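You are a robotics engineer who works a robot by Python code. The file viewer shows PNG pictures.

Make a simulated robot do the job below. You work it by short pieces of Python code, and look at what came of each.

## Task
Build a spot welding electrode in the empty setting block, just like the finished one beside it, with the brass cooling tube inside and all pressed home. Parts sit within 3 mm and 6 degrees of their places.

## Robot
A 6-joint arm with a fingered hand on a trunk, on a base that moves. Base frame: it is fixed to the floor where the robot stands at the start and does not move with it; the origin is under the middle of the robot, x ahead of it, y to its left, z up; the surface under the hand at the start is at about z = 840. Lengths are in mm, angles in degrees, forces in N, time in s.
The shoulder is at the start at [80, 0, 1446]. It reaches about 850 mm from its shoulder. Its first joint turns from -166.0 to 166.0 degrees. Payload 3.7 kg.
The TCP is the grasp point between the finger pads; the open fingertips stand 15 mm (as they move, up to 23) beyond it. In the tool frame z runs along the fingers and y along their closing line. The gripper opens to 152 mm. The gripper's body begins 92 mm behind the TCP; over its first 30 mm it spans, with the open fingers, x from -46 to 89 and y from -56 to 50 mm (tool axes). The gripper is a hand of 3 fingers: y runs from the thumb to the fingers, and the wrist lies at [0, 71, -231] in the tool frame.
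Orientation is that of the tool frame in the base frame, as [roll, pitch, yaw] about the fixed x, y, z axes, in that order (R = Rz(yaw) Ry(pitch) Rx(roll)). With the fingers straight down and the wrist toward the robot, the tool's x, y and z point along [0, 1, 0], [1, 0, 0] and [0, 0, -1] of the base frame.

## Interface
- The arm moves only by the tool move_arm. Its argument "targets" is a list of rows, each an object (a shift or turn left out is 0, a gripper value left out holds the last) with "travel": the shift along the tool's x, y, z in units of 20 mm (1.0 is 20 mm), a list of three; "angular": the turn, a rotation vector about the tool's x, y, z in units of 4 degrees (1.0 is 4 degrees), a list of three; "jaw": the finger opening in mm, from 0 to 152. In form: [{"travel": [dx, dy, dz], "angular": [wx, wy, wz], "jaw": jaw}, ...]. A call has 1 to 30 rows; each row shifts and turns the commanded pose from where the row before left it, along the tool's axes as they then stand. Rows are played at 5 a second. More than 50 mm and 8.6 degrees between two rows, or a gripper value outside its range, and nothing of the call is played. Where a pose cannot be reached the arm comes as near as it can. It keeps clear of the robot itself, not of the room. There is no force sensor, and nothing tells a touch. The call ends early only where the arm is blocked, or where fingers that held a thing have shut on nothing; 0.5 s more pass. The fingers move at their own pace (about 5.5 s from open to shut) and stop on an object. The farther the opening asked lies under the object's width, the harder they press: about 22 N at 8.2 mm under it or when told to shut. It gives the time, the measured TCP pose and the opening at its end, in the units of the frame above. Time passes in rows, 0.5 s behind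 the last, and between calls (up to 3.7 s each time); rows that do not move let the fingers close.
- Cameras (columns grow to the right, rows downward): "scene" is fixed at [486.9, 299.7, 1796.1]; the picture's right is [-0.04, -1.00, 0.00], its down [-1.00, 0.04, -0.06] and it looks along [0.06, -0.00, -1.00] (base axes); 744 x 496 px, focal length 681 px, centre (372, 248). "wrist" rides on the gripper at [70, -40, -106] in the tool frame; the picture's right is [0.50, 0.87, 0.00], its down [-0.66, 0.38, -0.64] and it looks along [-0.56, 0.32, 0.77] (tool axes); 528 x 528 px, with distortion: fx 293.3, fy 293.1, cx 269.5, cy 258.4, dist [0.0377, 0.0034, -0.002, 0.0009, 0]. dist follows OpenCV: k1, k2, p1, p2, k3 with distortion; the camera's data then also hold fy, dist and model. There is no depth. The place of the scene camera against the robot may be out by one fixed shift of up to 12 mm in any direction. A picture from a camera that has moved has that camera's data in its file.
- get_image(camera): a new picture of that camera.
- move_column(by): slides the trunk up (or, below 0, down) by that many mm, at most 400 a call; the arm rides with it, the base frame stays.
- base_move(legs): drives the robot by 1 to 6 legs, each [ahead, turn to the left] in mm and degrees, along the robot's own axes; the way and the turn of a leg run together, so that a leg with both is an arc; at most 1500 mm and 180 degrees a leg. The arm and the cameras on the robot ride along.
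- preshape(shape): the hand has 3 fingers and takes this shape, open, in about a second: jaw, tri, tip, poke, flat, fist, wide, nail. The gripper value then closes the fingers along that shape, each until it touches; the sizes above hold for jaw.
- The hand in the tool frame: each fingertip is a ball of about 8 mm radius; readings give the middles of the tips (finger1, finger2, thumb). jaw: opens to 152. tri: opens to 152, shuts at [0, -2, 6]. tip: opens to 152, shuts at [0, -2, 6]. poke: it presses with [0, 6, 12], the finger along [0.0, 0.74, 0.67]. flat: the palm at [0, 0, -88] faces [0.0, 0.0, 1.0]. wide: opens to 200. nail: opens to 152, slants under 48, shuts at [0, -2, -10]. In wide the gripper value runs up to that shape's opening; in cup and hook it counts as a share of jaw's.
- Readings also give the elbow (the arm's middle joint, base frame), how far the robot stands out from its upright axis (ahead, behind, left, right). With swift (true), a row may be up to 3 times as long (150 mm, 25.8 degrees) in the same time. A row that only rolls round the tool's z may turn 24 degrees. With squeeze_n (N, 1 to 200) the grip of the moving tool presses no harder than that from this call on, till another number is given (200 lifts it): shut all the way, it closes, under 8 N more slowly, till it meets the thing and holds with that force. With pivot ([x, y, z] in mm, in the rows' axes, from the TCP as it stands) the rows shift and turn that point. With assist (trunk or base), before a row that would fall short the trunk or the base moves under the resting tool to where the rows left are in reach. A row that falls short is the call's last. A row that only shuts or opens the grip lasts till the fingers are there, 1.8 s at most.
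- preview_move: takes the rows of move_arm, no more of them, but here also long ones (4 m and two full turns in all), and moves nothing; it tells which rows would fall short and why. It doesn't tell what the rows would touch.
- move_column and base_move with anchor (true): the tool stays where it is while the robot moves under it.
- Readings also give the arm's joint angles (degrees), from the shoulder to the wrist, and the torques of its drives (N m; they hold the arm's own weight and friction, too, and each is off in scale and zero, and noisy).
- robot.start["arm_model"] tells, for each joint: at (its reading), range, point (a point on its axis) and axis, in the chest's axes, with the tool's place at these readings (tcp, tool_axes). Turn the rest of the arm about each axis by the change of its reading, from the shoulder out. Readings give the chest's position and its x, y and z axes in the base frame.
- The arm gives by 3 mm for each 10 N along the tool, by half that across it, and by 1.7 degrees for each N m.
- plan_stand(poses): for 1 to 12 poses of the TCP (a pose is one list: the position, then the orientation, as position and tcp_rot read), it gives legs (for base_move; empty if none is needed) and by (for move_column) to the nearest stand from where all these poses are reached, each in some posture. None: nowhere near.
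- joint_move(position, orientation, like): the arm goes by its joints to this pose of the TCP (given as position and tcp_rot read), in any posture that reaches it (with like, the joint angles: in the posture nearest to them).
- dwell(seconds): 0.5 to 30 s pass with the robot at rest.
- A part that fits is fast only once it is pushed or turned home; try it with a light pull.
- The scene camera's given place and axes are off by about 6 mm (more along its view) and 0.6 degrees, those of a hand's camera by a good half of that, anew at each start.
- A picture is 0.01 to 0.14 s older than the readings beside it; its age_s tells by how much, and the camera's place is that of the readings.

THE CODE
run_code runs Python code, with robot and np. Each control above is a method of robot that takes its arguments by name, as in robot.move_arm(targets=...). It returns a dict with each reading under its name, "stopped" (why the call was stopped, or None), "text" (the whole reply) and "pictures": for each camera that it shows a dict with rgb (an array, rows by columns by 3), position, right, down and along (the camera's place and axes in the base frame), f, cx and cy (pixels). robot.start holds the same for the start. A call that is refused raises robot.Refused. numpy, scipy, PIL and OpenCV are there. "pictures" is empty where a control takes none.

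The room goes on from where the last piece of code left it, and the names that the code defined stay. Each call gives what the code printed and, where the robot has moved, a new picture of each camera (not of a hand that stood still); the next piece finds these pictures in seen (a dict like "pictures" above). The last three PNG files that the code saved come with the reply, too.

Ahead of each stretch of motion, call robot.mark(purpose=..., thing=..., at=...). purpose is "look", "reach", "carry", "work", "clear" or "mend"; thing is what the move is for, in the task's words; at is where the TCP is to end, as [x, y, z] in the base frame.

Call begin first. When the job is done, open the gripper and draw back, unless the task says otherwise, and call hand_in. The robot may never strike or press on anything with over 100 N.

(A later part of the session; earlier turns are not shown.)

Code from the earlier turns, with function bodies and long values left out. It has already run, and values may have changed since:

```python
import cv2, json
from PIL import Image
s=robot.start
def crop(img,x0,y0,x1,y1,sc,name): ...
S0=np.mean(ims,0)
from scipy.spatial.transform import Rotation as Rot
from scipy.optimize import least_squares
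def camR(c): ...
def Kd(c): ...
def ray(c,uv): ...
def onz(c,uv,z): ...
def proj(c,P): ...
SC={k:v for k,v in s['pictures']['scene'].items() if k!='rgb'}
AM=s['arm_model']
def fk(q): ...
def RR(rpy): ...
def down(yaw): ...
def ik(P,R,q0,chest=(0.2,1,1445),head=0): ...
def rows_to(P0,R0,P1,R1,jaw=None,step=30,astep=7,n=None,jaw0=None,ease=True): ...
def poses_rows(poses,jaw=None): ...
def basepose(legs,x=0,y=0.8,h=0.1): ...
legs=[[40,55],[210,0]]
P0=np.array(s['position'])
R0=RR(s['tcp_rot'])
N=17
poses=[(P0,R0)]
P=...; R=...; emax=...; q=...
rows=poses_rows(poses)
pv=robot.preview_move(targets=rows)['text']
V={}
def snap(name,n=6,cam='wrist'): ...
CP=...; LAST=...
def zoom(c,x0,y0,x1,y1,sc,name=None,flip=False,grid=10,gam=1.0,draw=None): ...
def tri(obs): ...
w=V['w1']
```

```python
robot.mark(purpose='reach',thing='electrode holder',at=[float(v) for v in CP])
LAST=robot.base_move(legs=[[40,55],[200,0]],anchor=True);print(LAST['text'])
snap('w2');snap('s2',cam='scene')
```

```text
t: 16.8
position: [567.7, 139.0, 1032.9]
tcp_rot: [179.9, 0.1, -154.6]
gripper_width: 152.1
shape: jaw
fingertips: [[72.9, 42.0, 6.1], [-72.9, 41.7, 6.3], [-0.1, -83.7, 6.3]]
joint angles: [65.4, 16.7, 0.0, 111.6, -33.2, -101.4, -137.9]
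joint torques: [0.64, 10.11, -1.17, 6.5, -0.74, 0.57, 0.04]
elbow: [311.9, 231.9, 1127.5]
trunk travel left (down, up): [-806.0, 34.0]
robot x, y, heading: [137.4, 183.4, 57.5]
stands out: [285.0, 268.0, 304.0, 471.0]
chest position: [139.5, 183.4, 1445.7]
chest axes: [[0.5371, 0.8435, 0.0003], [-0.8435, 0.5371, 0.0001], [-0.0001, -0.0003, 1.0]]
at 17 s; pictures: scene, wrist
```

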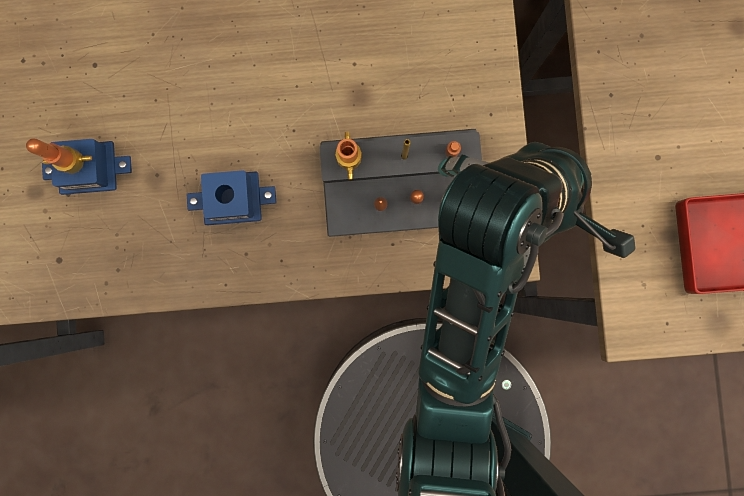

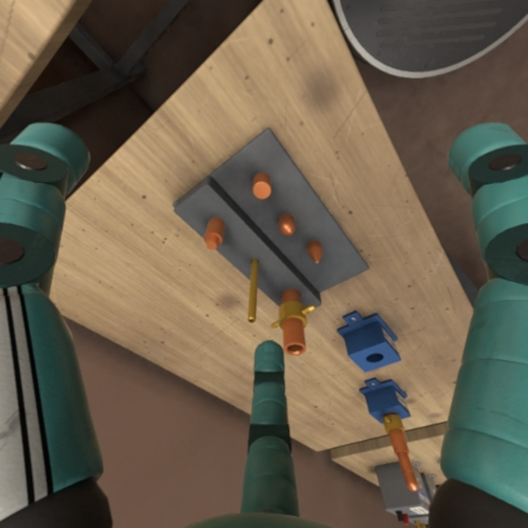

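```python
CP=np.array(LAST['position']);CR=RR(LAST['tcp_rot'])
LOG=[]
def show():
    r=LAST;print('t',r['t'],'cmd',CP,'meas',r['position'],'d',np.array(r['position'])-CP,'rot',r['tcp_rot'],'w',r['gripper_width'],'stop',r['stopped']);print('  tips',r['fingertips'],'q',r['joint angles'],'tau',r['joint torques'])
def play(poses,jaw=None,**kw):
    global LAST,CP,CR
    rows=poses_rows([(CP,CR)]+poses,jaw)
    LAST=robot.move_arm(targets=rows,**kw);CP,CR=np.array(poses[-1][0],float),poses[-1][1]
    LOG.append((CP.copy(),CR.copy(),{k:v for k,v in LAST.items() if k!='pictures'}));show()
    if LAST['stopped'] or 'short' in LAST['text']: print(LAST['text'])
def line(P0,R0,P1,R1,step=25,astep=7,n=None):
    P0=np.array(P0,float);P1=np.array(P1,float);rv=Rot.from_matrix(R0.T@R1).as_rotvec()
    if n is None: n=max(1,int(np.ceil(max(np.linalg.norm(P1-P0)/step,np.degrees(np.linalg.norm(rv))/astep)-1e-6)))
    return [(P0+(P1-P0)*t,R0@Rot.from_rotvec(rv*t).as_matrix()) for t in np.linspace(0,1,n+1)[1:]]
def go(P,R=None,jaw=None,step=25,n=None,**kw):
    play(line(CP,CR,P,CR if R is None else R,step,n=n),jaw,**kw)
def mark(p,t,at): robot.mark(purpose=p,thing=t,at=[float(v) for v in at])
mark('reach','electrode holder',(665,324,942))
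go((622,240,1015),down(197),jaw=120);snap('w3')
go((664,322,995),down(190),jaw=80);snap('w4')
zoom(V['w3'],0,0,528,528,2,'a.png',grid=50)
```

```text
t 18.2 cmd [ 622.  240. 1015.] meas [620.1, 238.1, 1015.2] d [-1.9 -1.9  0.2] rot [-179.7, -0.2, -162.7] w 116.7 stop None
  tips [[57.6, 33.2, 5.8], [-57.3, 32.7, 5.9], [0.8, -67.9, 6.4]] q [49.9, 24.9, 0.0, 93.8, -41.6, -105.9, -116.2] tau [1.25, 11.92, -1.16, 7.05, -0.77, 0.5, 0.02]
t 19.6 cmd [664. 322. 995.] meas [664.7, 321.6, 995.9] d [ 0.7 -0.4  0.9] rot [-179.8, -0.1, -169.9] w 75.5 stop None
  tips [[39.1, 23.1, 5.5], [-38.7, 23.7, 5.1], [0.4, -47.2, 5.2]] q [40.7, 36.0, 0.0, 69.6, -41.9, -106.1, -95.3] tau [1.24, 14.17, -1.46, 7.29, -0.77, 0.1, -0.03]
at 20 s; pictures: scene, wrist, a.png
```

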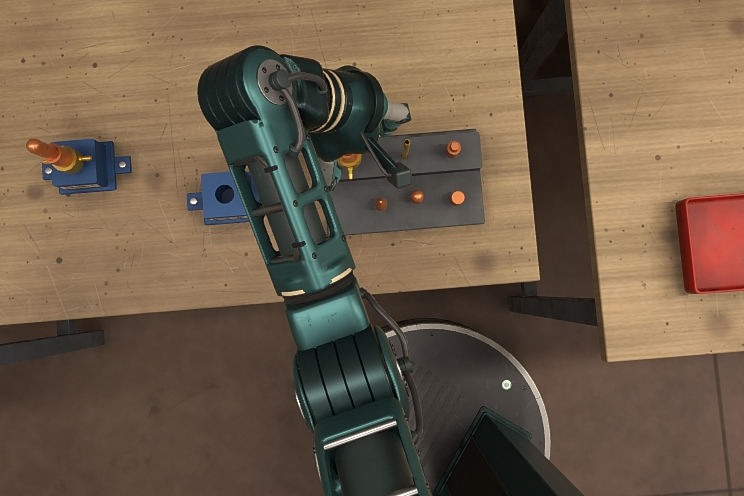

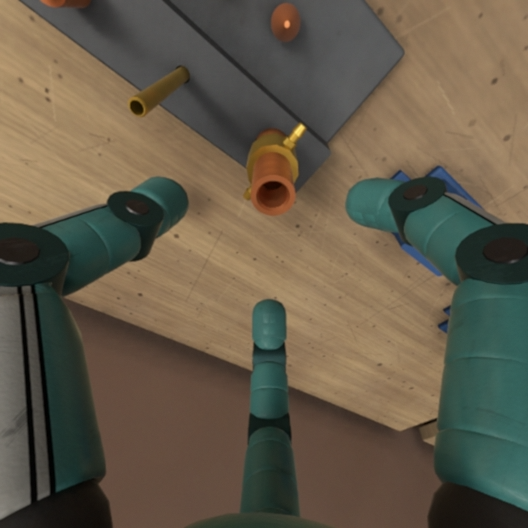

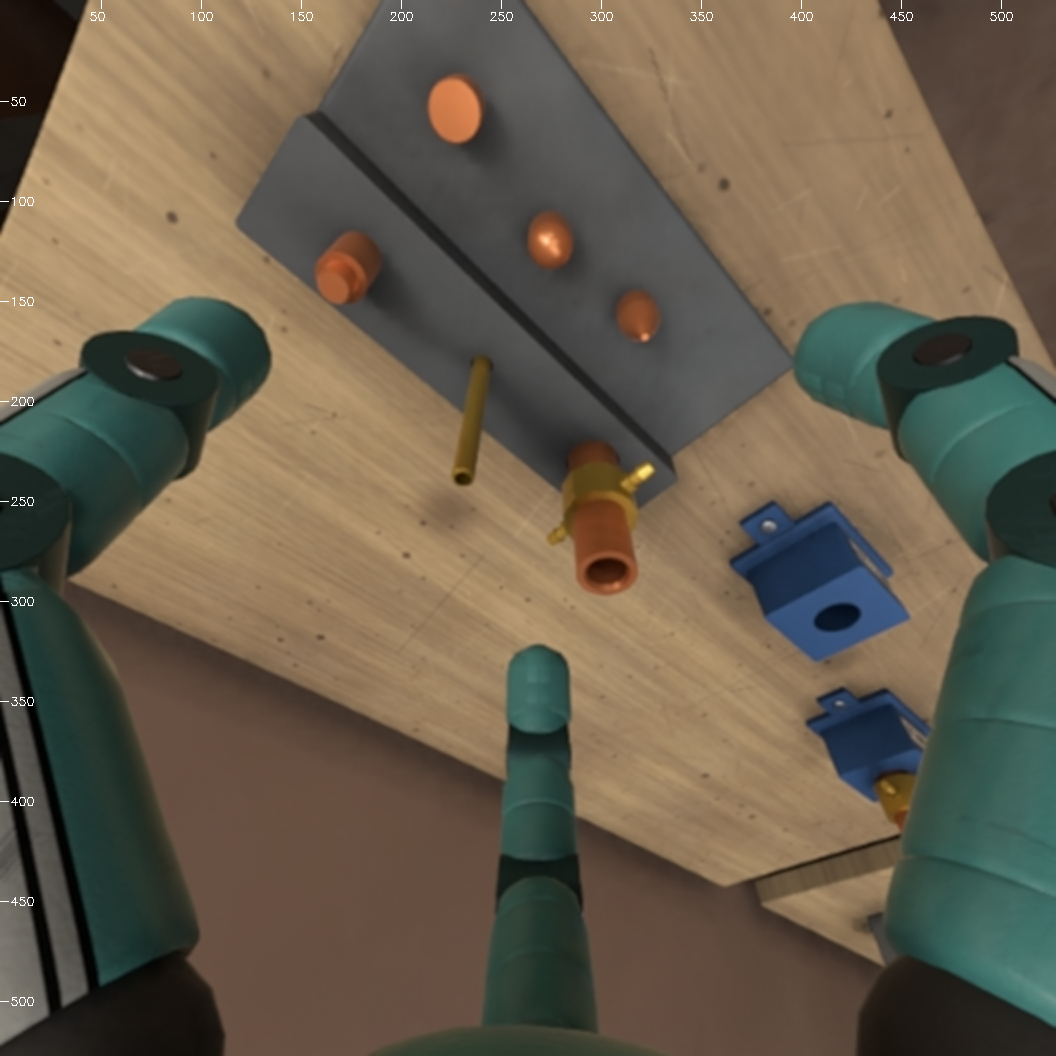

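```python
for k in ('w0','w1','w2','w3','w4'):
    c=V[k];R=RR(c['last']['tcp_rot']);print(k,R.T@(c['position']-np.array(c['last']['position'])),np.degrees(Rot.from_matrix(R.T@camR(c)).as_rotvec()))
V['s0']=SC
def ortho(c,z,x0=440,x1=1000,y0=40,y1=800,res=0.8):
    X,Y=np.meshgrid(np.arange(x1,x0,-res),np.arange(y1,y0,-res),indexing='ij')
    P=np.stack([X,Y,np.full_like(X,z)],-1)
    Q=(P-c['position'])@camR(c);K,d=Kd(c)
    x=Q[...,0]/Q[...,2];y=Q[...,1]/Q[...,2];r2=x*x+y*y;f=1+d[0]*r2+d[1]*r2**2
    u=K[0,0]*(x*f+2*d[2]*x*y+d[3]*(r2+2*x*x))+K[0,2];v=K[1,1]*(y*f+d[2]*(r2+2*y*y)+2*d[3]*x*y)+K[1,2]
    u[Q[...,2]<1]=-99
    return cv2.remap(c['rgb'].astype(np.float32),u.astype(np.float32),v.astype(np.float32),cv2.INTER_CUBIC),P,np.stack([u,v],-1)
O={k:ortho(V[k],832) for k in ('s0','w1','w2','w3','w4')}
a=np.vstack([np.hstack([O['s0'][0],O['w2'][0]]),np.hstack([O['w3'][0],O['w4'][0]])])
Image.fromarray(np.clip(a,0,255).astype(np.uint8)).save('a.png')
zoom(V['w4'],230,110,330,230,9,'b.png')
```

```text
w0 [  70.16  -41.46 -105.11] [-36.41 -21.    57.55]
w1 [  70.79  -41.74 -104.39] [-36.33 -20.9   57.32]
w2 [  71.15  -44.21 -104.7 ] [-36.3  -21.08  57.34]
w3 [  68.02  -40.54 -104.75] [-36.31 -21.06  57.58]
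w4 [  71.25  -41.24 -105.03] [-36.34 -20.99  57.44]
at 20 s; pictures: a.png, b.png
```

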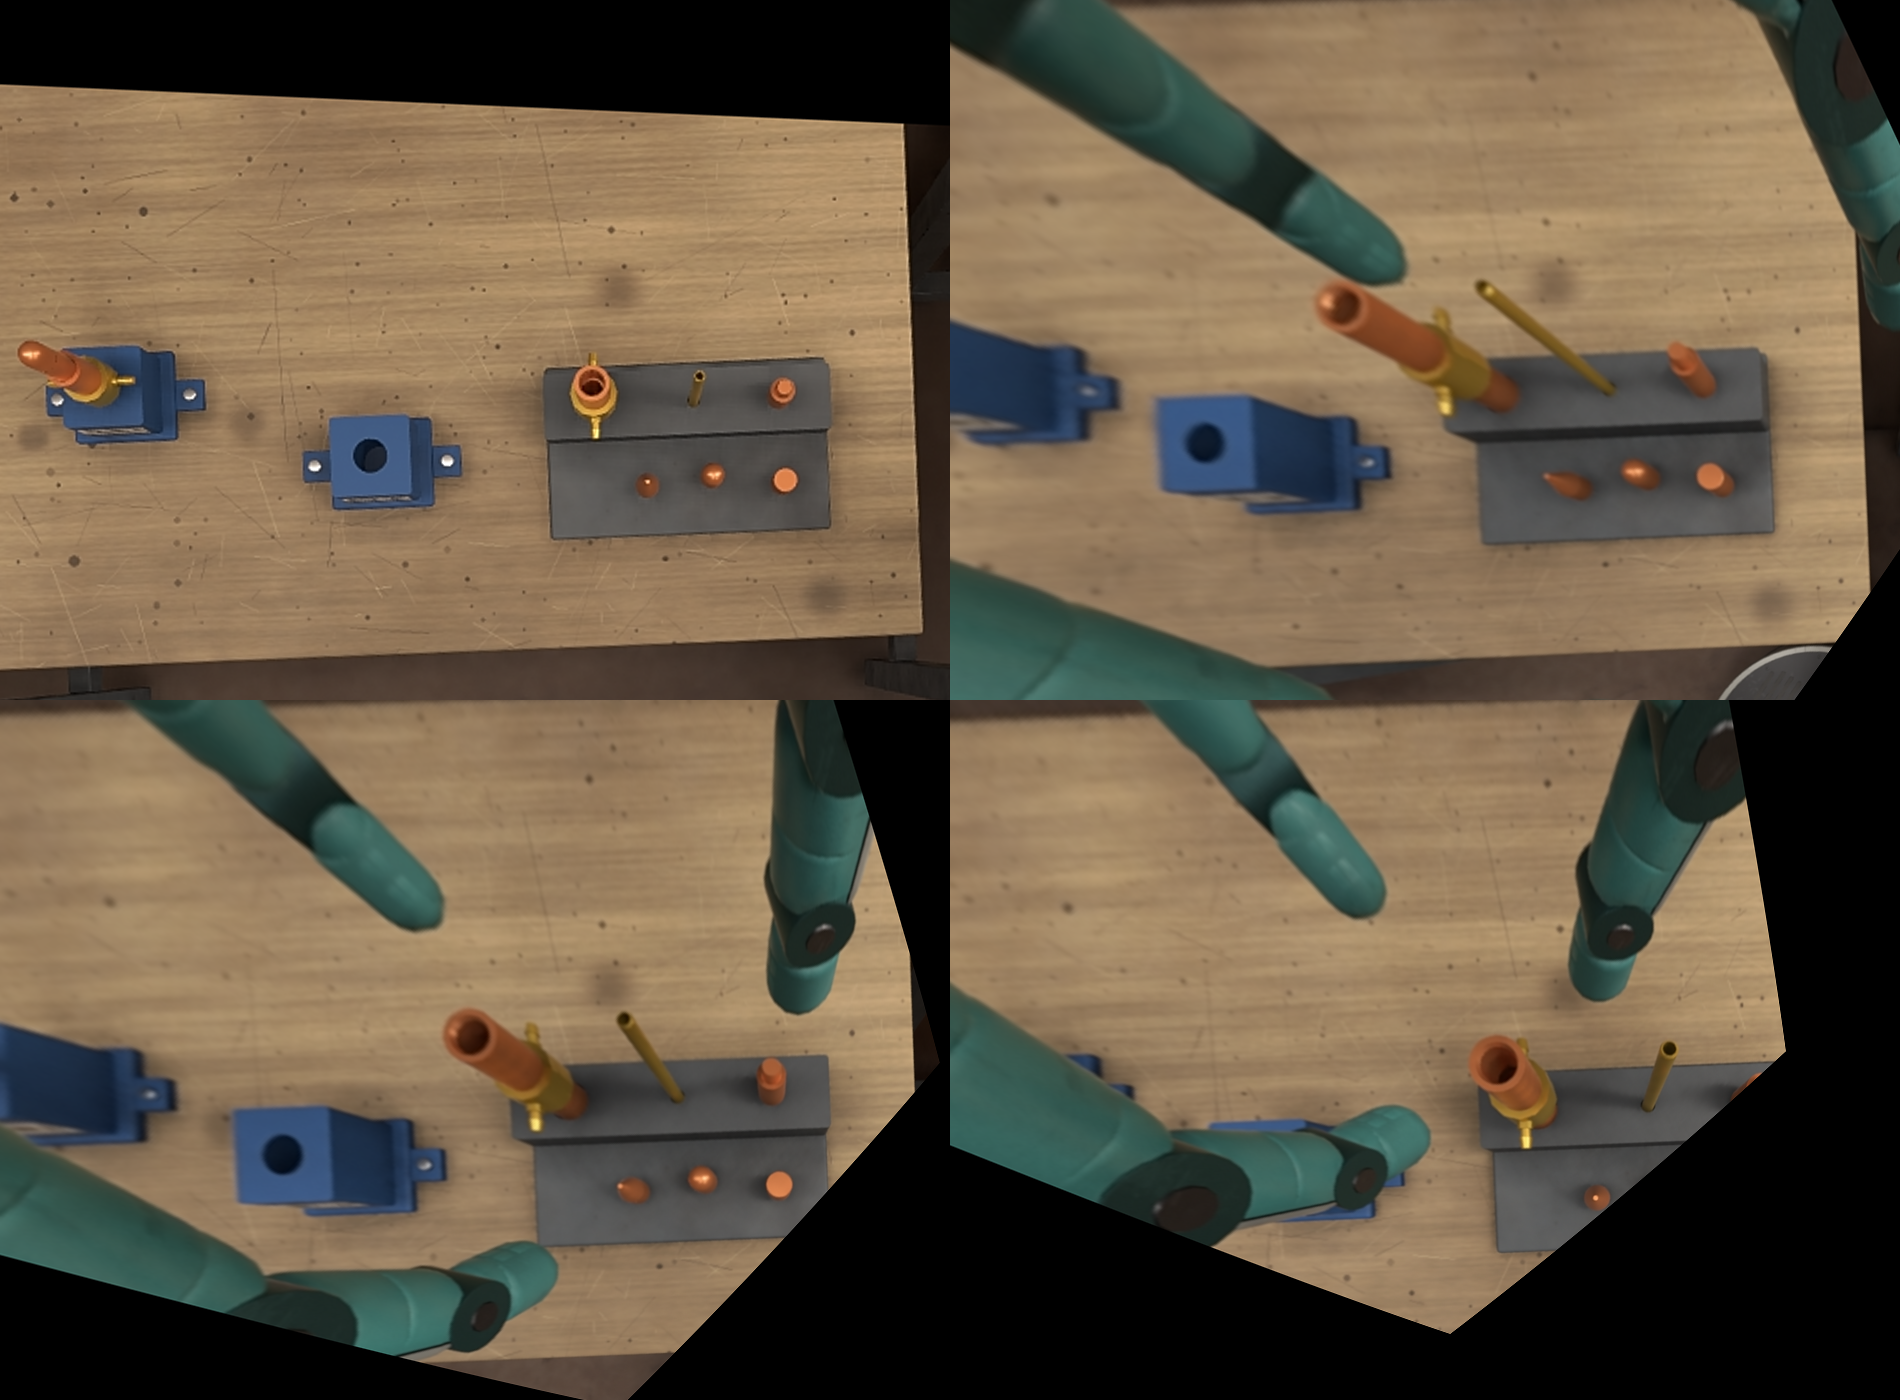

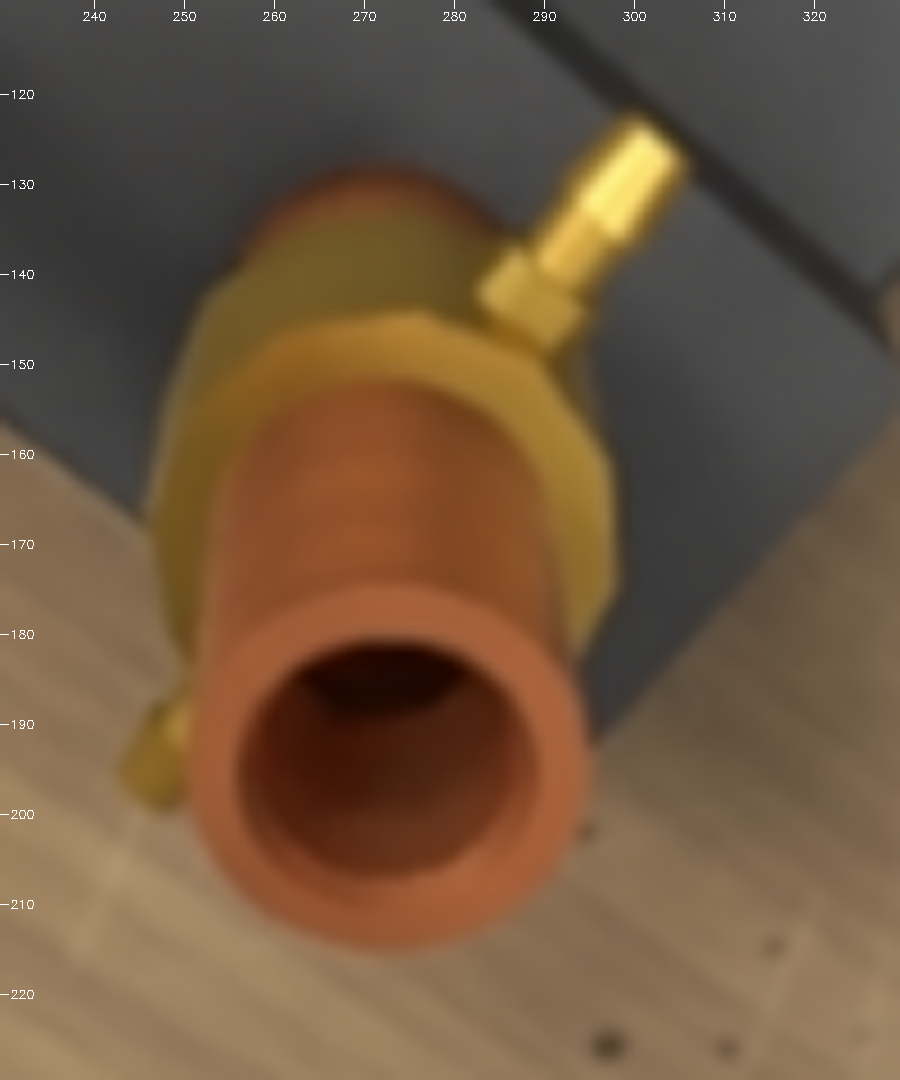

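```python
def fproj(c,P,pose=None):
    p,R=pose if pose is not None else (c['position'],camR(c))
    Q=(np.asarray(P,float)-p)@R;K,d=Kd(c)
    x=Q[...,0]/Q[...,2];y=Q[...,1]/Q[...,2];r2=x*x+y*y;f=1+d[0]*r2+d[1]*r2**2
    return np.stack([K[0,0]*(x*f+2*d[2]*x*y+d[3]*(r2+2*x*x))+K[0,2],K[1,1]*(y*f+d[2]*(r2+2*y*y)+2*d[3]*x*y)+K[1,2]],-1)
def withpose(c,p,R):
    d=dict(c);d['position']=np.array(p);d['right'],d['down'],d['along']=R.T;return d
def woodmask(rgb):
    b=cv2.GaussianBlur(rgb.astype(np.float32),(0,0),1.0)+1e-3
    g=b[...,1]/b[...,0];bl=b[...,2]/b[...,0]
    return ((g>0.74)&(g<0.88)&(bl>0.5)&(bl<0.74)&(b[...,0]>70)).astype(np.uint8)
def hp(rgb,m,s1,s2):
    g=np.log(np.clip(rgb.mean(-1),5,300)).astype(np.float32);m=m.astype(np.float32)
    G=lambda a,s:cv2.GaussianBlur(a,(0,0),s)
    return G(g*m,s1)/(G(m,s1)+1e-4)-G(g*m,s2)/(G(m,s2)+1e-4)
C={k:V[k] for k in V};ZT=832.
ms=woodmask(S0);ms=cv2.morphologyEx(ms,cv2.MORPH_CLOSE,np.ones((3,3),np.uint8))
poly=np.zeros_like(ms);cv2.fillPoly(poly,[np.array([[2,2],[511,2],[537,277],[2,322]])],1);ms&=poly
hs=hp(S0,ms,1.0,4)
FS=cv2.goodFeaturesToTrack(hs,500,0.01,6,mask=cv2.erode(ms,np.ones((13,13),np.uint8)),blockSize=5).reshape(-1,2);print(len(FS))
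OBS={}
def match(k,sr=5,h=7,thr=0.8):
    c=C[k];H,Wd=c['rgb'].shape[:2]
    uu,vv=np.meshgrid((np.arange(Wd*2)-.5)/2,(np.arange(H*2)-.5)/2)
    r=ray(c,np.c_[uu.ravel(),vv.ravel()]);t=(ZT-c['position'][2])/np.minimum(r[:,2],-1e-3)
    q=fproj(C['s0'],c['position']+r*t[:,None]).reshape(H*2,Wd*2,2).astype(np.float32)
    ren=cv2.resize(cv2.remap(S0,q[...,0],q[...,1],cv2.INTER_CUBIC),(Wd,H),interpolation=cv2.INTER_AREA)
    mr=cv2.remap(ms,q[...,0],q[...,1],cv2.INTER_NEAREST)[::2,::2]
    mw=cv2.morphologyEx(woodmask(c['rgb']),cv2.MORPH_CLOSE,np.ones((3,3),np.uint8));mw=cv2.erode(mw,np.ones((5,5),np.uint8))
    A=hp(ren,mr,1.1,5);B=hp(c['rgb'],mw,0.8,5)
    U=fproj(c,onz(C['s0'],FS,ZT));out=[]
    for i,(u,v) in enumerate(U):
        a,b=int(round(u)),int(round(v));m=h+sr
        if not(m<=a<Wd-m and m<=b<H-m) or mr[b-h:b+h+1,a-h:a+h+1].mean()<.98: continue
        res=cv2.matchTemplate(B[b-m:b+m+1,a-m:a+m+1],A[b-h:b+h+1,a-h:a+h+1],cv2.TM_CCOEFF_NORMED)
        y,x=np.unravel_index(res.argmax(),res.shape)
        if res[y,x]<thr or x in(0,2*sr) or y in(0,2*sr): continue
        if mw[b+y-sr-h:b+y-sr+h+1,a+x-sr-h:a+x-sr+h+1].mean()<.97: continue
        n=res[y-1:y+2,x-1:x+2].astype(float);g=np.array([n[1,2]-n[1,0],n[2,1]-n[0,1]])/2
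        xy=(n[2,2]+n[0,0]-n[0,2]-n[2,0])/4;Hs=np.array([[n[1,2]+n[1,0]-2*n[1,1],xy],[xy,n[2,1]+n[0,1]-2*n[1,1]]])
        if np.linalg.eigvalsh(-Hs)[0]<0.04: continue
        d=-np.linalg.solve(Hs,g)
        if abs(d).max()>1: continue
        out.append((i,u+x-sr+d[0],v+y-sr+d[1]))
    OBS[k]=np.array(out);return len(out)
rv=lambda v:Rot.from_rotvec(np.radians(v)).as_matrix()
TC_R=Rot.from_matrix([RR(V[k]['last']['tcp_rot']).T@camR(V[k]) for k in ('w0','w1','w2','w3','w4')]).mean().as_matrix()
TC_P=np.array([70,-40.3,-105.6])
BAX={'g':np.zeros(13)}
def ba(keys):
    global ZT,HE
    def poses(x):
        out={'s0':(SC['position']+x[0:3],rv(x[3:6])@camR(SC))}
        for j,k in enumerate(keys):
            e=x[13+6*j:19+6*j];R=camR(V[k]);out[k]=(V[k]['position']+e[:3]+R@x[6:9],rv(e[3:])@R@rv(x[9:12]))
        return out
    def f(x,parts=False):
        ps=poses(x);X=onz(withpose(SC,*ps['s0']),FS,832+x[12]);r=[]
        for k in keys:
            o=OBS[k];e=(fproj(V[k],X[o[:,0].astype(int)],ps[k])-o[:,1:])
            if not parts:
                n=np.linalg.norm(e,axis=1,keepdims=True)/0.3+1e-9;e=e/0.3*np.sqrt(4*np.log1p(n*n/4))/n
            r.append(e.ravel())
        if parts: return r
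        pr=[x[:3]/9,x[3:6]/.5,x[6:9]/2.5,x[9:12]/.3]
        for j,k in enumerate(keys):
            e=x[13+6*j:19+6*j];pr+=[e[:3]/np.array([1,1,.5])/(2 if k=='w1' else 1),e[3:]/.12]
        return np.concatenate(r+pr)
    x=least_squares(f,np.concatenate([BAX['g']]+[BAX.get(k,np.zeros(6)) for k in keys])).x
    BAX['g']=x[:13];ZT=832+x[12];print('scene',x[:6],'handeye',x[6:12],'ZT',round(ZT,2))
    for j,(k,r) in enumerate(zip(keys,f(x,True))):
        BAX[k]=x[13+6*j:19+6*j];print(k,len(r)//2,'med',np.median(abs(r)).round(2),BAX[k])
    for k,p in poses(x).items(): C[k]=withpose(V[k],*p)
KEYS=['w1','w2','w3','w4']
print([match(k,sr=12,h=9) for k in KEYS]);ba(KEYS)
print([match(k,sr=3) for k in KEYS]);ba(KEYS)
a=np.hstack([zoom(C[k],0,0,528,528,1.5,grid=0,draw=[(OBS[k][:,1:],(0,255,0))]) for k in ('w3','w4')]);Image.fromarray(a).save('a.png')
```

```text
214
[90, 91, 81, 80]
scene [ -6.36 -11.16   1.24   0.61   0.01   0.15] handeye [0.38 0.92 0.96 0.34 0.12 0.08] ZT 844.47
w1 90 med 0.07 [ 0.92 -0.43 -0.26  0.07  0.01  0.02]
w2 91 med 0.06 [-0.16  0.84 -0.16 -0.02  0.05 -0.08]
w3 81 med 0.06 [-0.68 -1.21  0.4  -0.06  0.04  0.08]
w4 80 med 0.07 [ 0.69  0.62 -0.18 -0.03 -0.04 -0.02]
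[105, 106, 95, 95]
scene [ -6.51 -11.11   1.24   0.61   0.     0.15] handeye [0.32 0.96 0.99 0.35 0.13 0.08] ZT 844.43
w1 105 med 0.05 [ 0.94 -0.36 -0.2   0.06  0.02  0.02]
w2 106 med 0.06 [-0.15  0.88 -0.08 -0.03  0.06 -0.08]
w3 95 med 0.05 [-0.71 -1.27  0.33 -0.05  0.03  0.08]
w4 95 med 0.05 [ 0.7   0.62 -0.2  -0.03 -0.04 -0.02]
at 20 s; pictures: a.png
```

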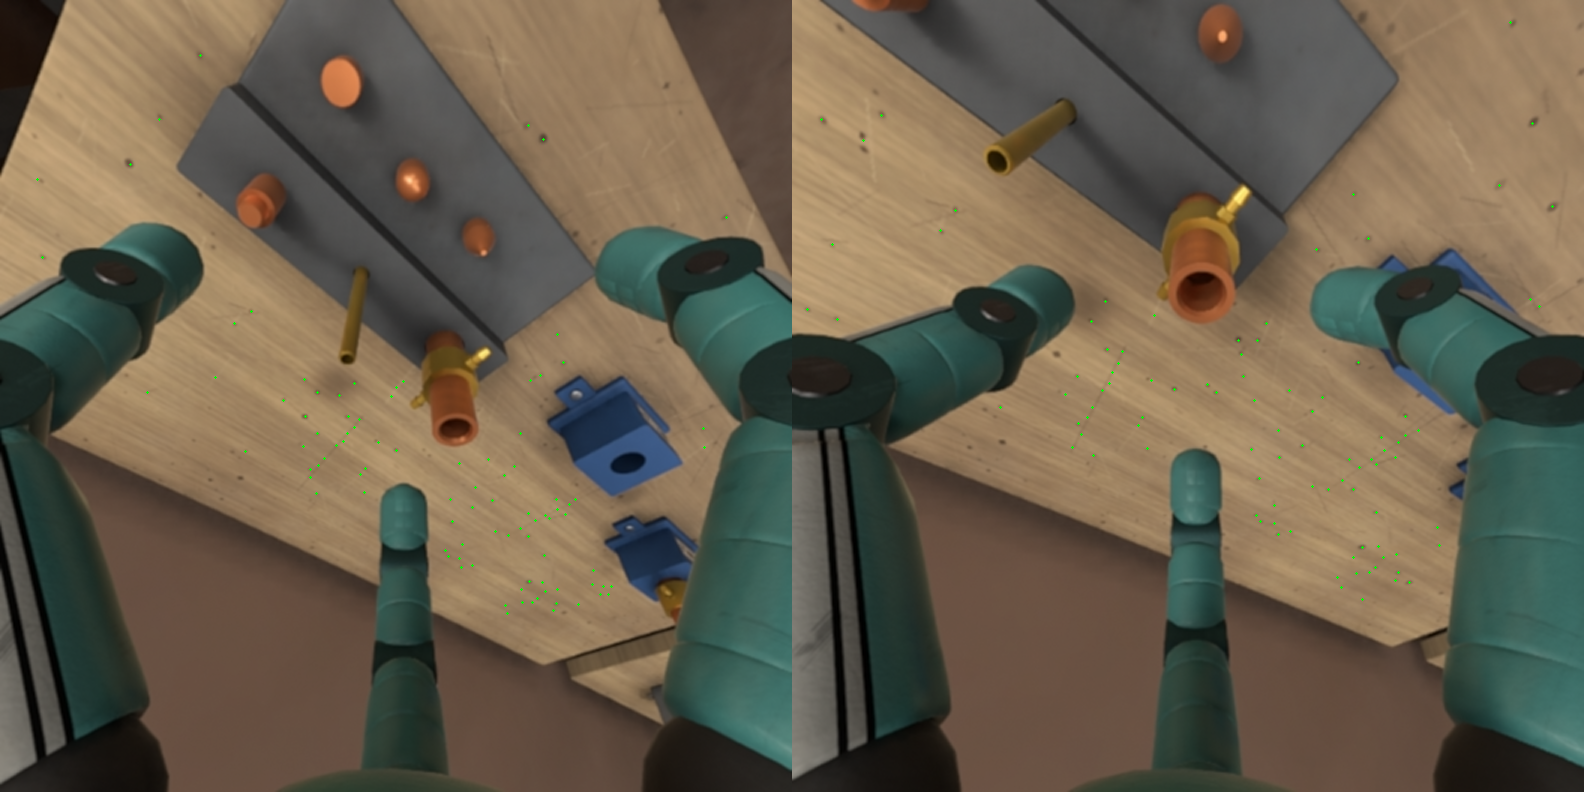

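```python
from scipy.ndimage import map_coordinates
def basis(a):
    a=a/np.linalg.norm(a);e1=np.cross([0,1,0],a);e1/=np.linalg.norm(e1);return e1,np.cross(a,e1),a
def circ(c,P,r,a=(0,0,1.),arc=(0,360),n=36):
    # arc measured from the direction toward the camera
    a=np.array(a,float);a/=np.linalg.norm(a);d=c['position']-P;e1=d-a*(d@a);e1/=np.linalg.norm(e1);e2=np.cross(a,e1)
    t=np.radians(np.linspace(arc[0],arc[1],n,endpoint=(arc[1]-arc[0])<360))[:,None]
    return P+r*(np.cos(t)*e1+np.sin(t)*e2), -np.sin(t)*e1+np.cos(t)*e2
def sil(c,P,r,a,h0,h1,n=10,sides=(1,-1)):
    a=np.array(a,float);a/=np.linalg.norm(a);d=c['position']-P;e1=d-a*(d@a);D=np.linalg.norm(e1);e1/=D;e2=np.cross(a,e1);t=np.arccos(min(r/D,1))
    X=np.vstack([P+r*(np.cos(t)*e1+sg*np.sin(t)*e2)+np.linspace(h0,h1,n)[:,None]*a for sg in sides]);return X,np.tile(a,(len(X),1))
def seg(A,B,n=10,m=.12):
    A=np.array(A);B=np.array(B);return A+np.linspace(m,1-m,n)[:,None]*(B-A),np.tile((B-A)/np.linalg.norm(B-A),(n,1))
def edgefit(model,x0,keys,srs=(3,2,1.2,1.2),prior=None,out=None,sc=8,minG=3,cams=None):
    cams=cams or C;x=np.array(x0,float)
    def pts(x,k):
        m=model(x,cams[k],k);return np.vstack([a for a,b in m]),np.vstack([b for a,b in m])
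    for sr in srs:
        D={}
        for k in keys:
            c=cams[k];X,T=pts(x,k);u=fproj(c,X);t=fproj(c,X+.01*T)-u;t/=np.linalg.norm(t,axis=1)[:,None];nr=np.c_[-t[:,1],t[:,0]]
            ss=np.arange(-sr-.5,sr+.51,.1);q=u[:,None]+ss[None,:,None]*nr[:,None]
            pr=np.stack([map_coordinates(c['rgb'][...,j],[q[...,1],q[...,0]],order=3,mode='nearest') for j in range(3)],-1)
            g=np.linalg.norm(pr[:,10:]-pr[:,:-10],axis=-1);j=g.argmax(1);ok=(j>0)&(j<g.shape[1]-1)&(g.max(1)>minG)&(u.min(1)>2)
            D[k]=(u+ss[5:-5][j][:,None]*nr,nr,ok)
        def f(x):
            r=[(((fproj(cams[k],pts(x,k)[0])-D[k][0])*D[k][1]).sum(1))[D[k][2]] for k in keys]
            if prior is not None: r.append(0.25*np.array(prior(x)))
            return np.concatenate(r)
        o=least_squares(f,x,loss='soft_l1',f_scale=.25);x=o.x
    sd=np.sqrt(np.diag(np.linalg.pinv(o.jac.T@o.jac)))*.3
    print(' fit',x,'sd',sd,'med',np.median(abs(o.fun)).round(2),len(o.fun))
    if out is not None:
        tiles=[]
        for k in keys:
            u=fproj(cams[k],pts(x,k)[0]);m=(u.max(0)+u.min(0))/2;hw=int((u.max(0)-u.min(0)).max()/2+6);H,Wd=cams[k]['rgb'].shape[:2]
            a,b=int(np.clip(m[0],hw,Wd-hw)),int(np.clip(m[1],hw,H-hw))
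            tiles.append(cv2.resize(zoom(cams[k],a-hw,b-hw,a+hw,b+hw,360/(2*hw),grid=0,draw=[(u,(0,255,0))],gam=.8),(360,360)))
        out.append(np.hstack(tiles))
    return x
def save(out,name='a.png'):
    w=max(a.shape[1] for a in out);Image.fromarray(np.vstack([np.pad(a,((0,0),(0,w-a.shape[1]),(0,0))) for a in out])).save(name)
out=[]
ax=lambda x:np.array([np.tan(np.radians(x[0])),np.tan(np.radians(x[1])),1])/np.linalg.norm([np.tan(np.radians(x[0])),np.tan(np.radians(x[1])),1])
X,_=tri([(C['s0'],(346.8,148.1)),(C['w1'],(297.5,350)),(C['w4'],(272.5,194.5))]);print(X,_)
HOL=edgefit(lambda x,c,k:[circ(c,x[:3],x[3],ax(x[5:])),circ(c,x[:3],x[4],ax(x[5:])),sil(c,x[:3],x[3],ax(x[5:]),-30,-3)],np.r_[X,12.5,9,0,0],['s0','w1','w2','w3','w4'],out=out)
X,_=tri([(C['s0'],(406.6,141.4)),(C['w1'],(254.3,320.5)),(C['w4'],(137.5,106.5))]);print(X,_)
TUB=edgefit(lambda x,c,k:[circ(c,x[:3],x[3],ax(x[4:]),(90,270),12),sil(c,x[:3],x[3],ax(x[4:]),-72,-3)],np.r_[X,3.7,0,0],['s0','w1','w2','w3','w4'],out=out)
X,_=tri([(C['s0'],(224.1,193.8)),(C['w1'],(378,359.7)),(C['w3'],(418,308))]);print(X,_)
def sq(P,h,a):
    cs=[P+RR([0,0,a+90*i])@np.array([h,h,0]) for i in range(5)];return [seg(cs[i],cs[i+1]) for i in range(4)]
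BLK=edgefit(lambda x,c,k:[circ(c,x[:3],x[3])]+sq(x[:3],x[4],x[5]),np.r_[X,12.7,30,1],['s0','w1','w2','w3'],out=out)
X,_=tri([(C['s0'],(454.1,145.2)),(C['w1'],(214,246)),(C['w3'],(167,143))]);print(X,_)
Z=np.array([0,0,1.])
SHK=edgefit(lambda x,c,k:[circ(c,x[:3],x[3],n=20),circ(c,x[:3]-x[4]*Z,x[5],arc=(-110,110),n=20),sil(c,x[:3],x[5],Z,-35,-15)],np.r_[X,5.7,10,9.4],['s0','w1','w2','w3'],out=out,srs=(1.5,1.2,1))
save(out)
```

```text
[662.08 321.92 950.7 ] [0.04, 0.23, 0.25]
 fit [662.26 322.26 951.21  12.45   9.23  -0.64   0.01] sd [0.04 0.05 0.08 0.03 0.04 0.21 0.22] med 0.19 397
[665.62 247.01 957.6 ] [0.29, 0.13, 0.17]
 fit [665.38 247.23 957.27   3.88  -0.22   0.3 ] sd [0.09 0.06 0.15 0.04 0.14 0.09] med 0.25 148
[620.12 491.41 890.55] [0.11, 0.39, 0.39]
 fit [620.17 491.41 890.61  12.51  30.14   2.61] sd [0.05 0.1  0.08 0.05 0.05 0.19] med 0.11 290
[669.04 181.96 906.44] [0.35, 0.16, 0.39]
 fit [668.26 181.71 908.41   5.16   9.73   9.1 ] sd [0.07 0.03 0.15 0.05 0.17 0.03] med 0.14 222
at 20 s; pictures: a.png
```

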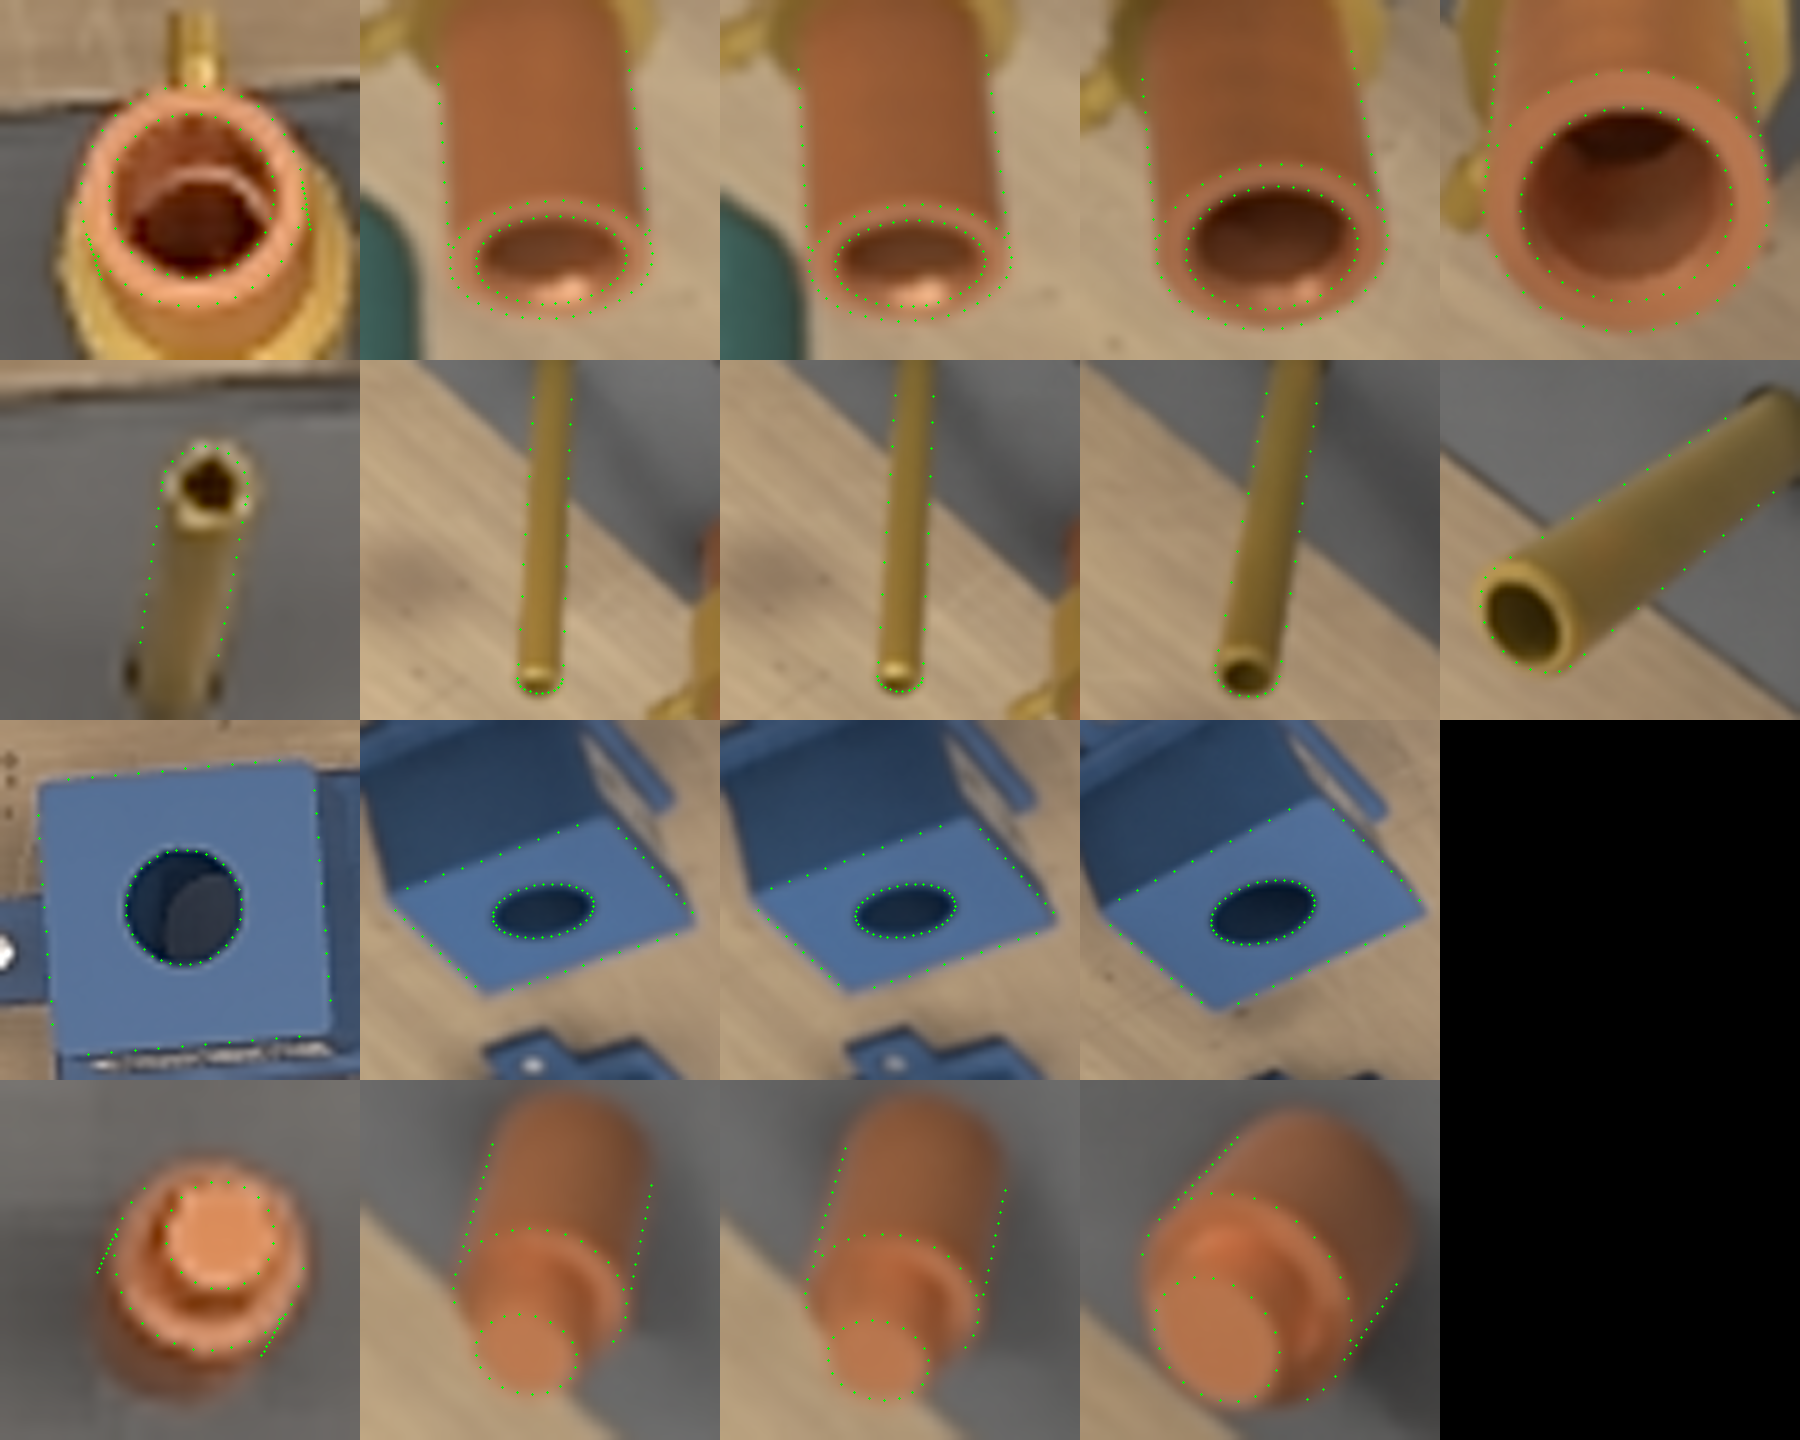

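```python
out=[]
def blk2(x,c,k):
    e=sq(np.r_[x[:2],x[3]],30.1,x[2])
    return [e[1],e[2]] if k!='s0' else [e[1],e[2],(e[3][0][:4],e[3][1][:4]),(e[0][0][7:],e[0][1][7:])]
X=onz(C['s0'],np.array([10+510/8-.5,120+342/8-.5]),890.6);print(X)
MB=edgefit(blk2,np.r_[X[:2],2.6,890.6],['s0','w1','w2'],out=out)
def mod(x,c,k):
    P=lambda z:np.r_[x[:2],z]
    d=c['position']-P(x[4]);
    return [circ(c,P(x[2]),12.2,arc=(-100,100),n=16),sil(c,P(x[2]),12.3,Z,-25,-3),circ(c,P(x[3]),12.2,arc=(-80,80),n=12),sil(c,P(x[2]),9.1,Z,15,45),dome(c,P(x[4]),9.1)]
def dome(c,P,r,a=Z,arc=70,n=14):
    d=c['position']-P;D=np.linalg.norm(d);d/=D;e1=a-d*(a@d);e1/=np.linalg.norm(e1);e2=np.cross(d,e1);t=np.radians(np.linspace(-arc,arc,n))[:,None]
    return P+d*r*r/D+r*np.sqrt(1-r*r/D/D)*(np.cos(t)*e1+np.sin(t)*e2),-np.sin(t)*e1+np.cos(t)*e2
def zon(c,uv,xy):
    return least_squares(lambda z:fproj(c,np.r_[xy,z])-uv,[900.]).x[0]
f=lambda X,Y:(450-X/6-.5,510-Y/6-.5)
print([zon(C['w1'],f(*p),MB[:2]) for p in [(190,112),(220,197),(260,320),(303,452),(328,545)]])
MOD=edgefit(mod,np.r_[MB[:2],955,917,1008],['s0','w1','w2'],out=out)
# nipples
for nm,obs in [('near',[('s0',(310+285/7-.5,115+448/7-.5)),('w1',(316,308.5)),('w4',(302.5,124.5))]),('far',[('s0',(310+260/7-.5,115+120/7-.5)),('w1',(274.5,327.5)),('w4',(246,197))])]:
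    X,e=tri([(C[k],u) for k,u in obs]);print(nm,X,e,np.degrees(np.arctan2(X[1]-HOL[1],X[0]-HOL[0])))
X,e=tri([(C['s0'],(10+653/8-.5,120+303/8-.5)),(C['w1'],f(360,538))]);print('model nip',X,e,np.degrees(np.arctan2(X[1]-MOD[1],X[0]-MOD[0])))
HC=edgefit(lambda x,c,k:[circ(c,np.r_[HOL[:2],x[0]],12.2,arc=(-80,80),n=12),circ(c,np.r_[HOL[:2],x[1]],16,arc=(-25,40),n=8),circ(c,np.r_[HOL[:2],x[2]],12.3,arc=(-60,60),n=12)],[914,892,866],['w1','w2','w3'],out=out)
print('tubebase',tri([(C['s0'],(404.1,156)),(C['w1'],(257,262)),(C['w4'],(182.5,74))]))
X,e=tri([(C['s0'],(310+752/7-.5,115+570/7-.5)),(C['w1'],(290,228.5)),(C['w3'],(274.5,121))]);print(X,e)
CAP=edgefit(lambda x,c,k:[dome(c,x[:3],x[3],arc=85),circ(c,x[:3]-x[4]*Z,x[3],arc=(-80,80),n=14)],np.r_[X,9.1,14],['s0','w1','w2','w3'],out=out,srs=(2,1.2,1))
save(out)
def tool(k):
    c=C[k];g=BAX['g'];Rc=camR(c)@rv(g[9:12]).T;R=Rc@TC_R.T
    return c['position']-Rc@g[6:9]-R@TC_P,R
TC_P=np.array([70.1,-41.2,-105.])
for k in KEYS: p,R=tool(k);print(k,p,Rot.from_matrix(R).as_euler('xyz',degrees=True),V[k]['last']['position'])
```

```text
[671.58 694.39 890.6 ]
 fit [670.15 694.76   2.19 890.49] sd [0.16 0.19 0.36 0.19] med 0.12 48
[np.float64(999.505162984724), np.float64(981.2680001660966), np.float64(952.8113307288744), np.float64(918.8680638010162), np.float64(892.9928122743777)]
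 fit [ 672.23  694.89  954.77  918.69 1004.75] sd [0.1  0.24 0.16 0.23 0.29] med 0.27 196
near [631.24 320.45 906.96] [0.54, 0.76, 0.3] -176.6584099360458
far [693.55 323.37 905.84] [0.38, 0.04, 0.37] 2.0354845574135747
model nip [673.9  664.04 904.98] [0.17, 0.17] -86.89217842333528
 fit [916.85 893.77 869.51] sd [0.11 0.14 0.15] med 0.12 95
tubebase (array([665.48, 246.94, 870.06]), [0.45, 0.43, 0.3])
[609.45 231.24 866.  ] [0.26, 0.3, 0.42]
 fit [609.67 231.32 865.33   8.5   14.76] sd [0.1  0.14 0.52 0.1  0.59] med 0.2 99
w1 [ 569.41  135.86 1032.58] [-179.57   -0.25 -155.03] [569.2, 136.8, 1033.4]
w2 [ 567.99  136.54 1032.45] [ 179.99    0.1  -154.62] [567.7, 139.0, 1032.9]
w3 [ 621.21  237.92 1015.2 ] [-179.66   -0.24 -162.76] [620.1, 238.1, 1015.2]
w4 [664.32 321.93 995.74] [-179.77   -0.08 -169.9 ] [664.7, 321.6, 995.9]
at 20 s; pictures: a.png
```

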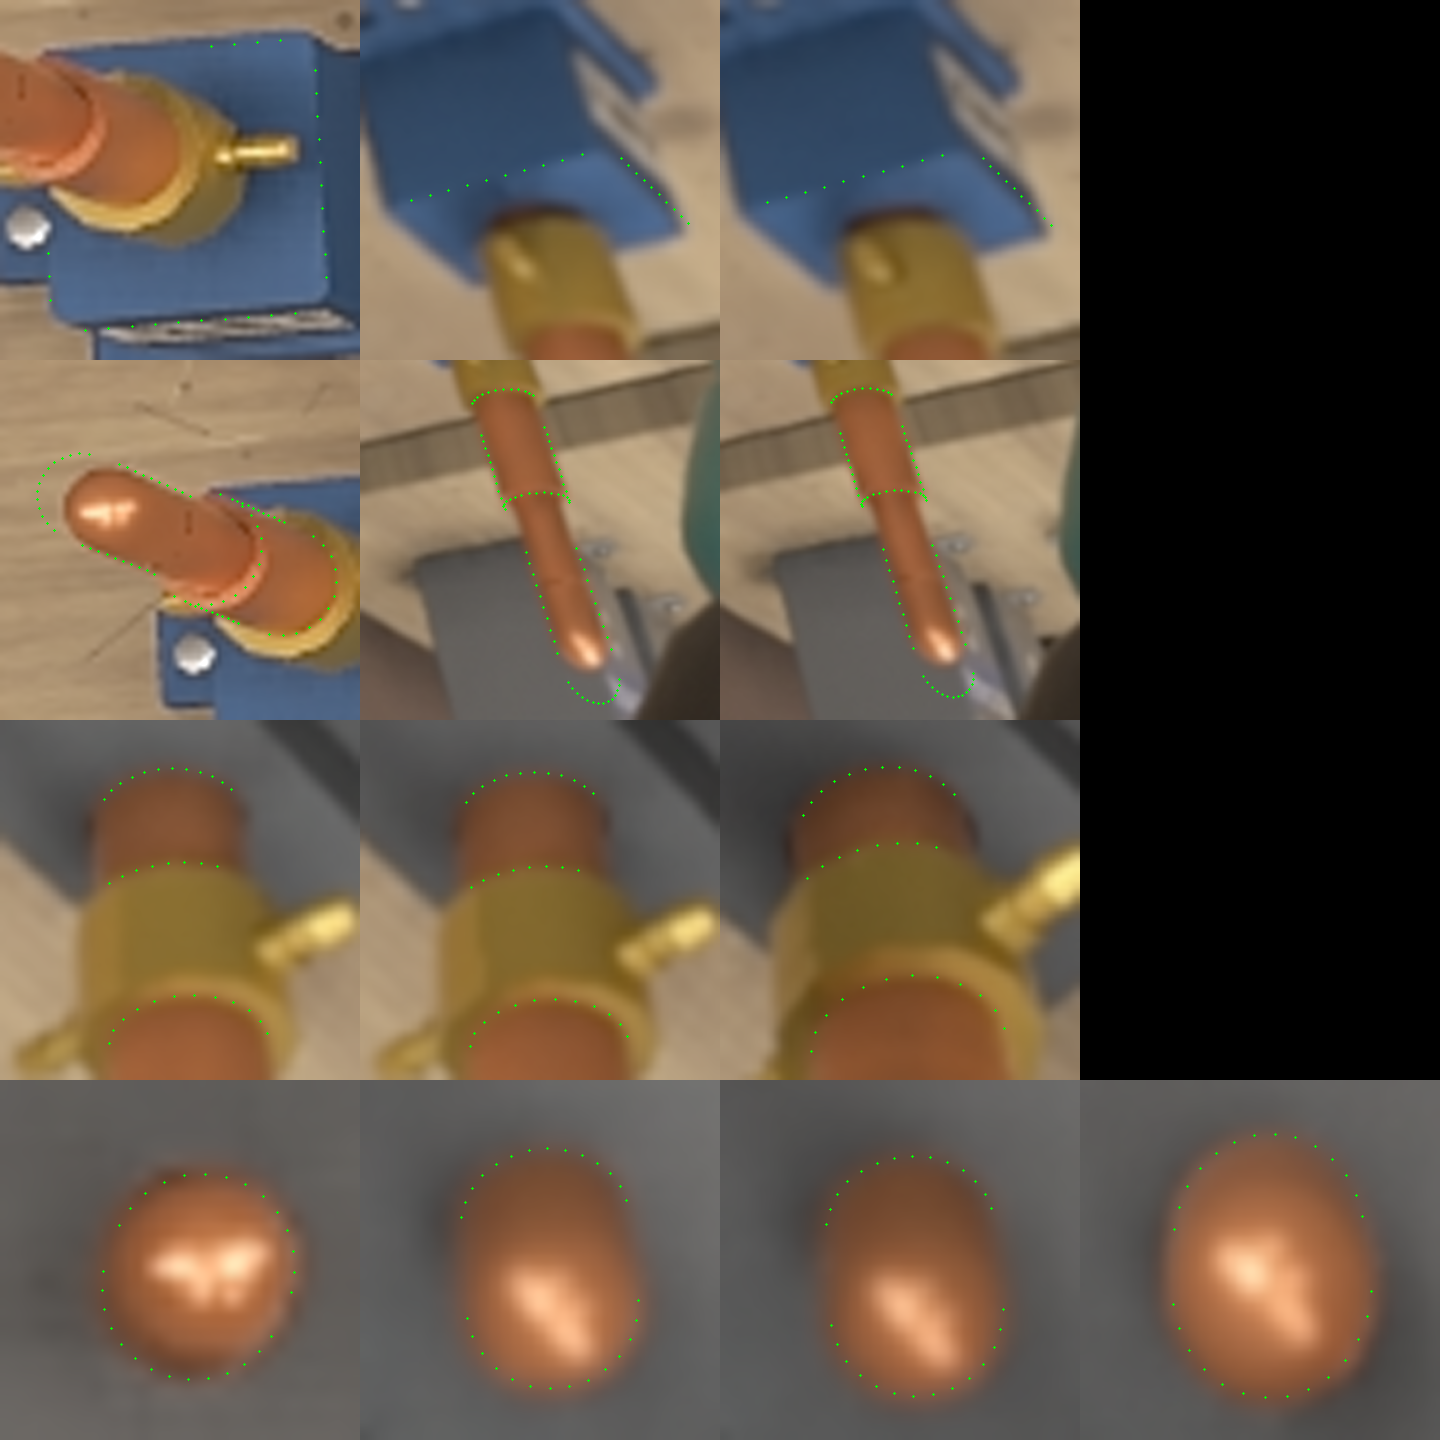

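```python
out=[]
MOD=edgefit(mod,np.r_[671.5,694.8,952.5,917.5,996],['s0','w1','w2'],out=out)
def tcam(k):
    g=BAX['g'];return withpose(V[k],TC_P+TC_R@g[6:9],TC_R@rv(g[9:12]))
tiles=[]
for k in ('w2','w4'):
    c=tcam(k);row=[]
    for t in V[k]['last']['fingertips']:
        t=np.array(t);u=fproj(c,dome(c,t,8,arc=180,n=40)[0]);a,b=fproj(c,t).astype(int)
        row.append(zoom(c,a-45,b-45,a+45,b+45,5,draw=[(u,(255,0,0)),(fproj(c,t),(255,255,0))]))
    out.append(np.hstack(row))
save(out)
```

```text
fit [672.01 694.4  954.71 919.02 994.88] sd [0.07 0.16 0.14 0.19 0.16] med 0.21 216
at 20 s; pictures: a.png
```

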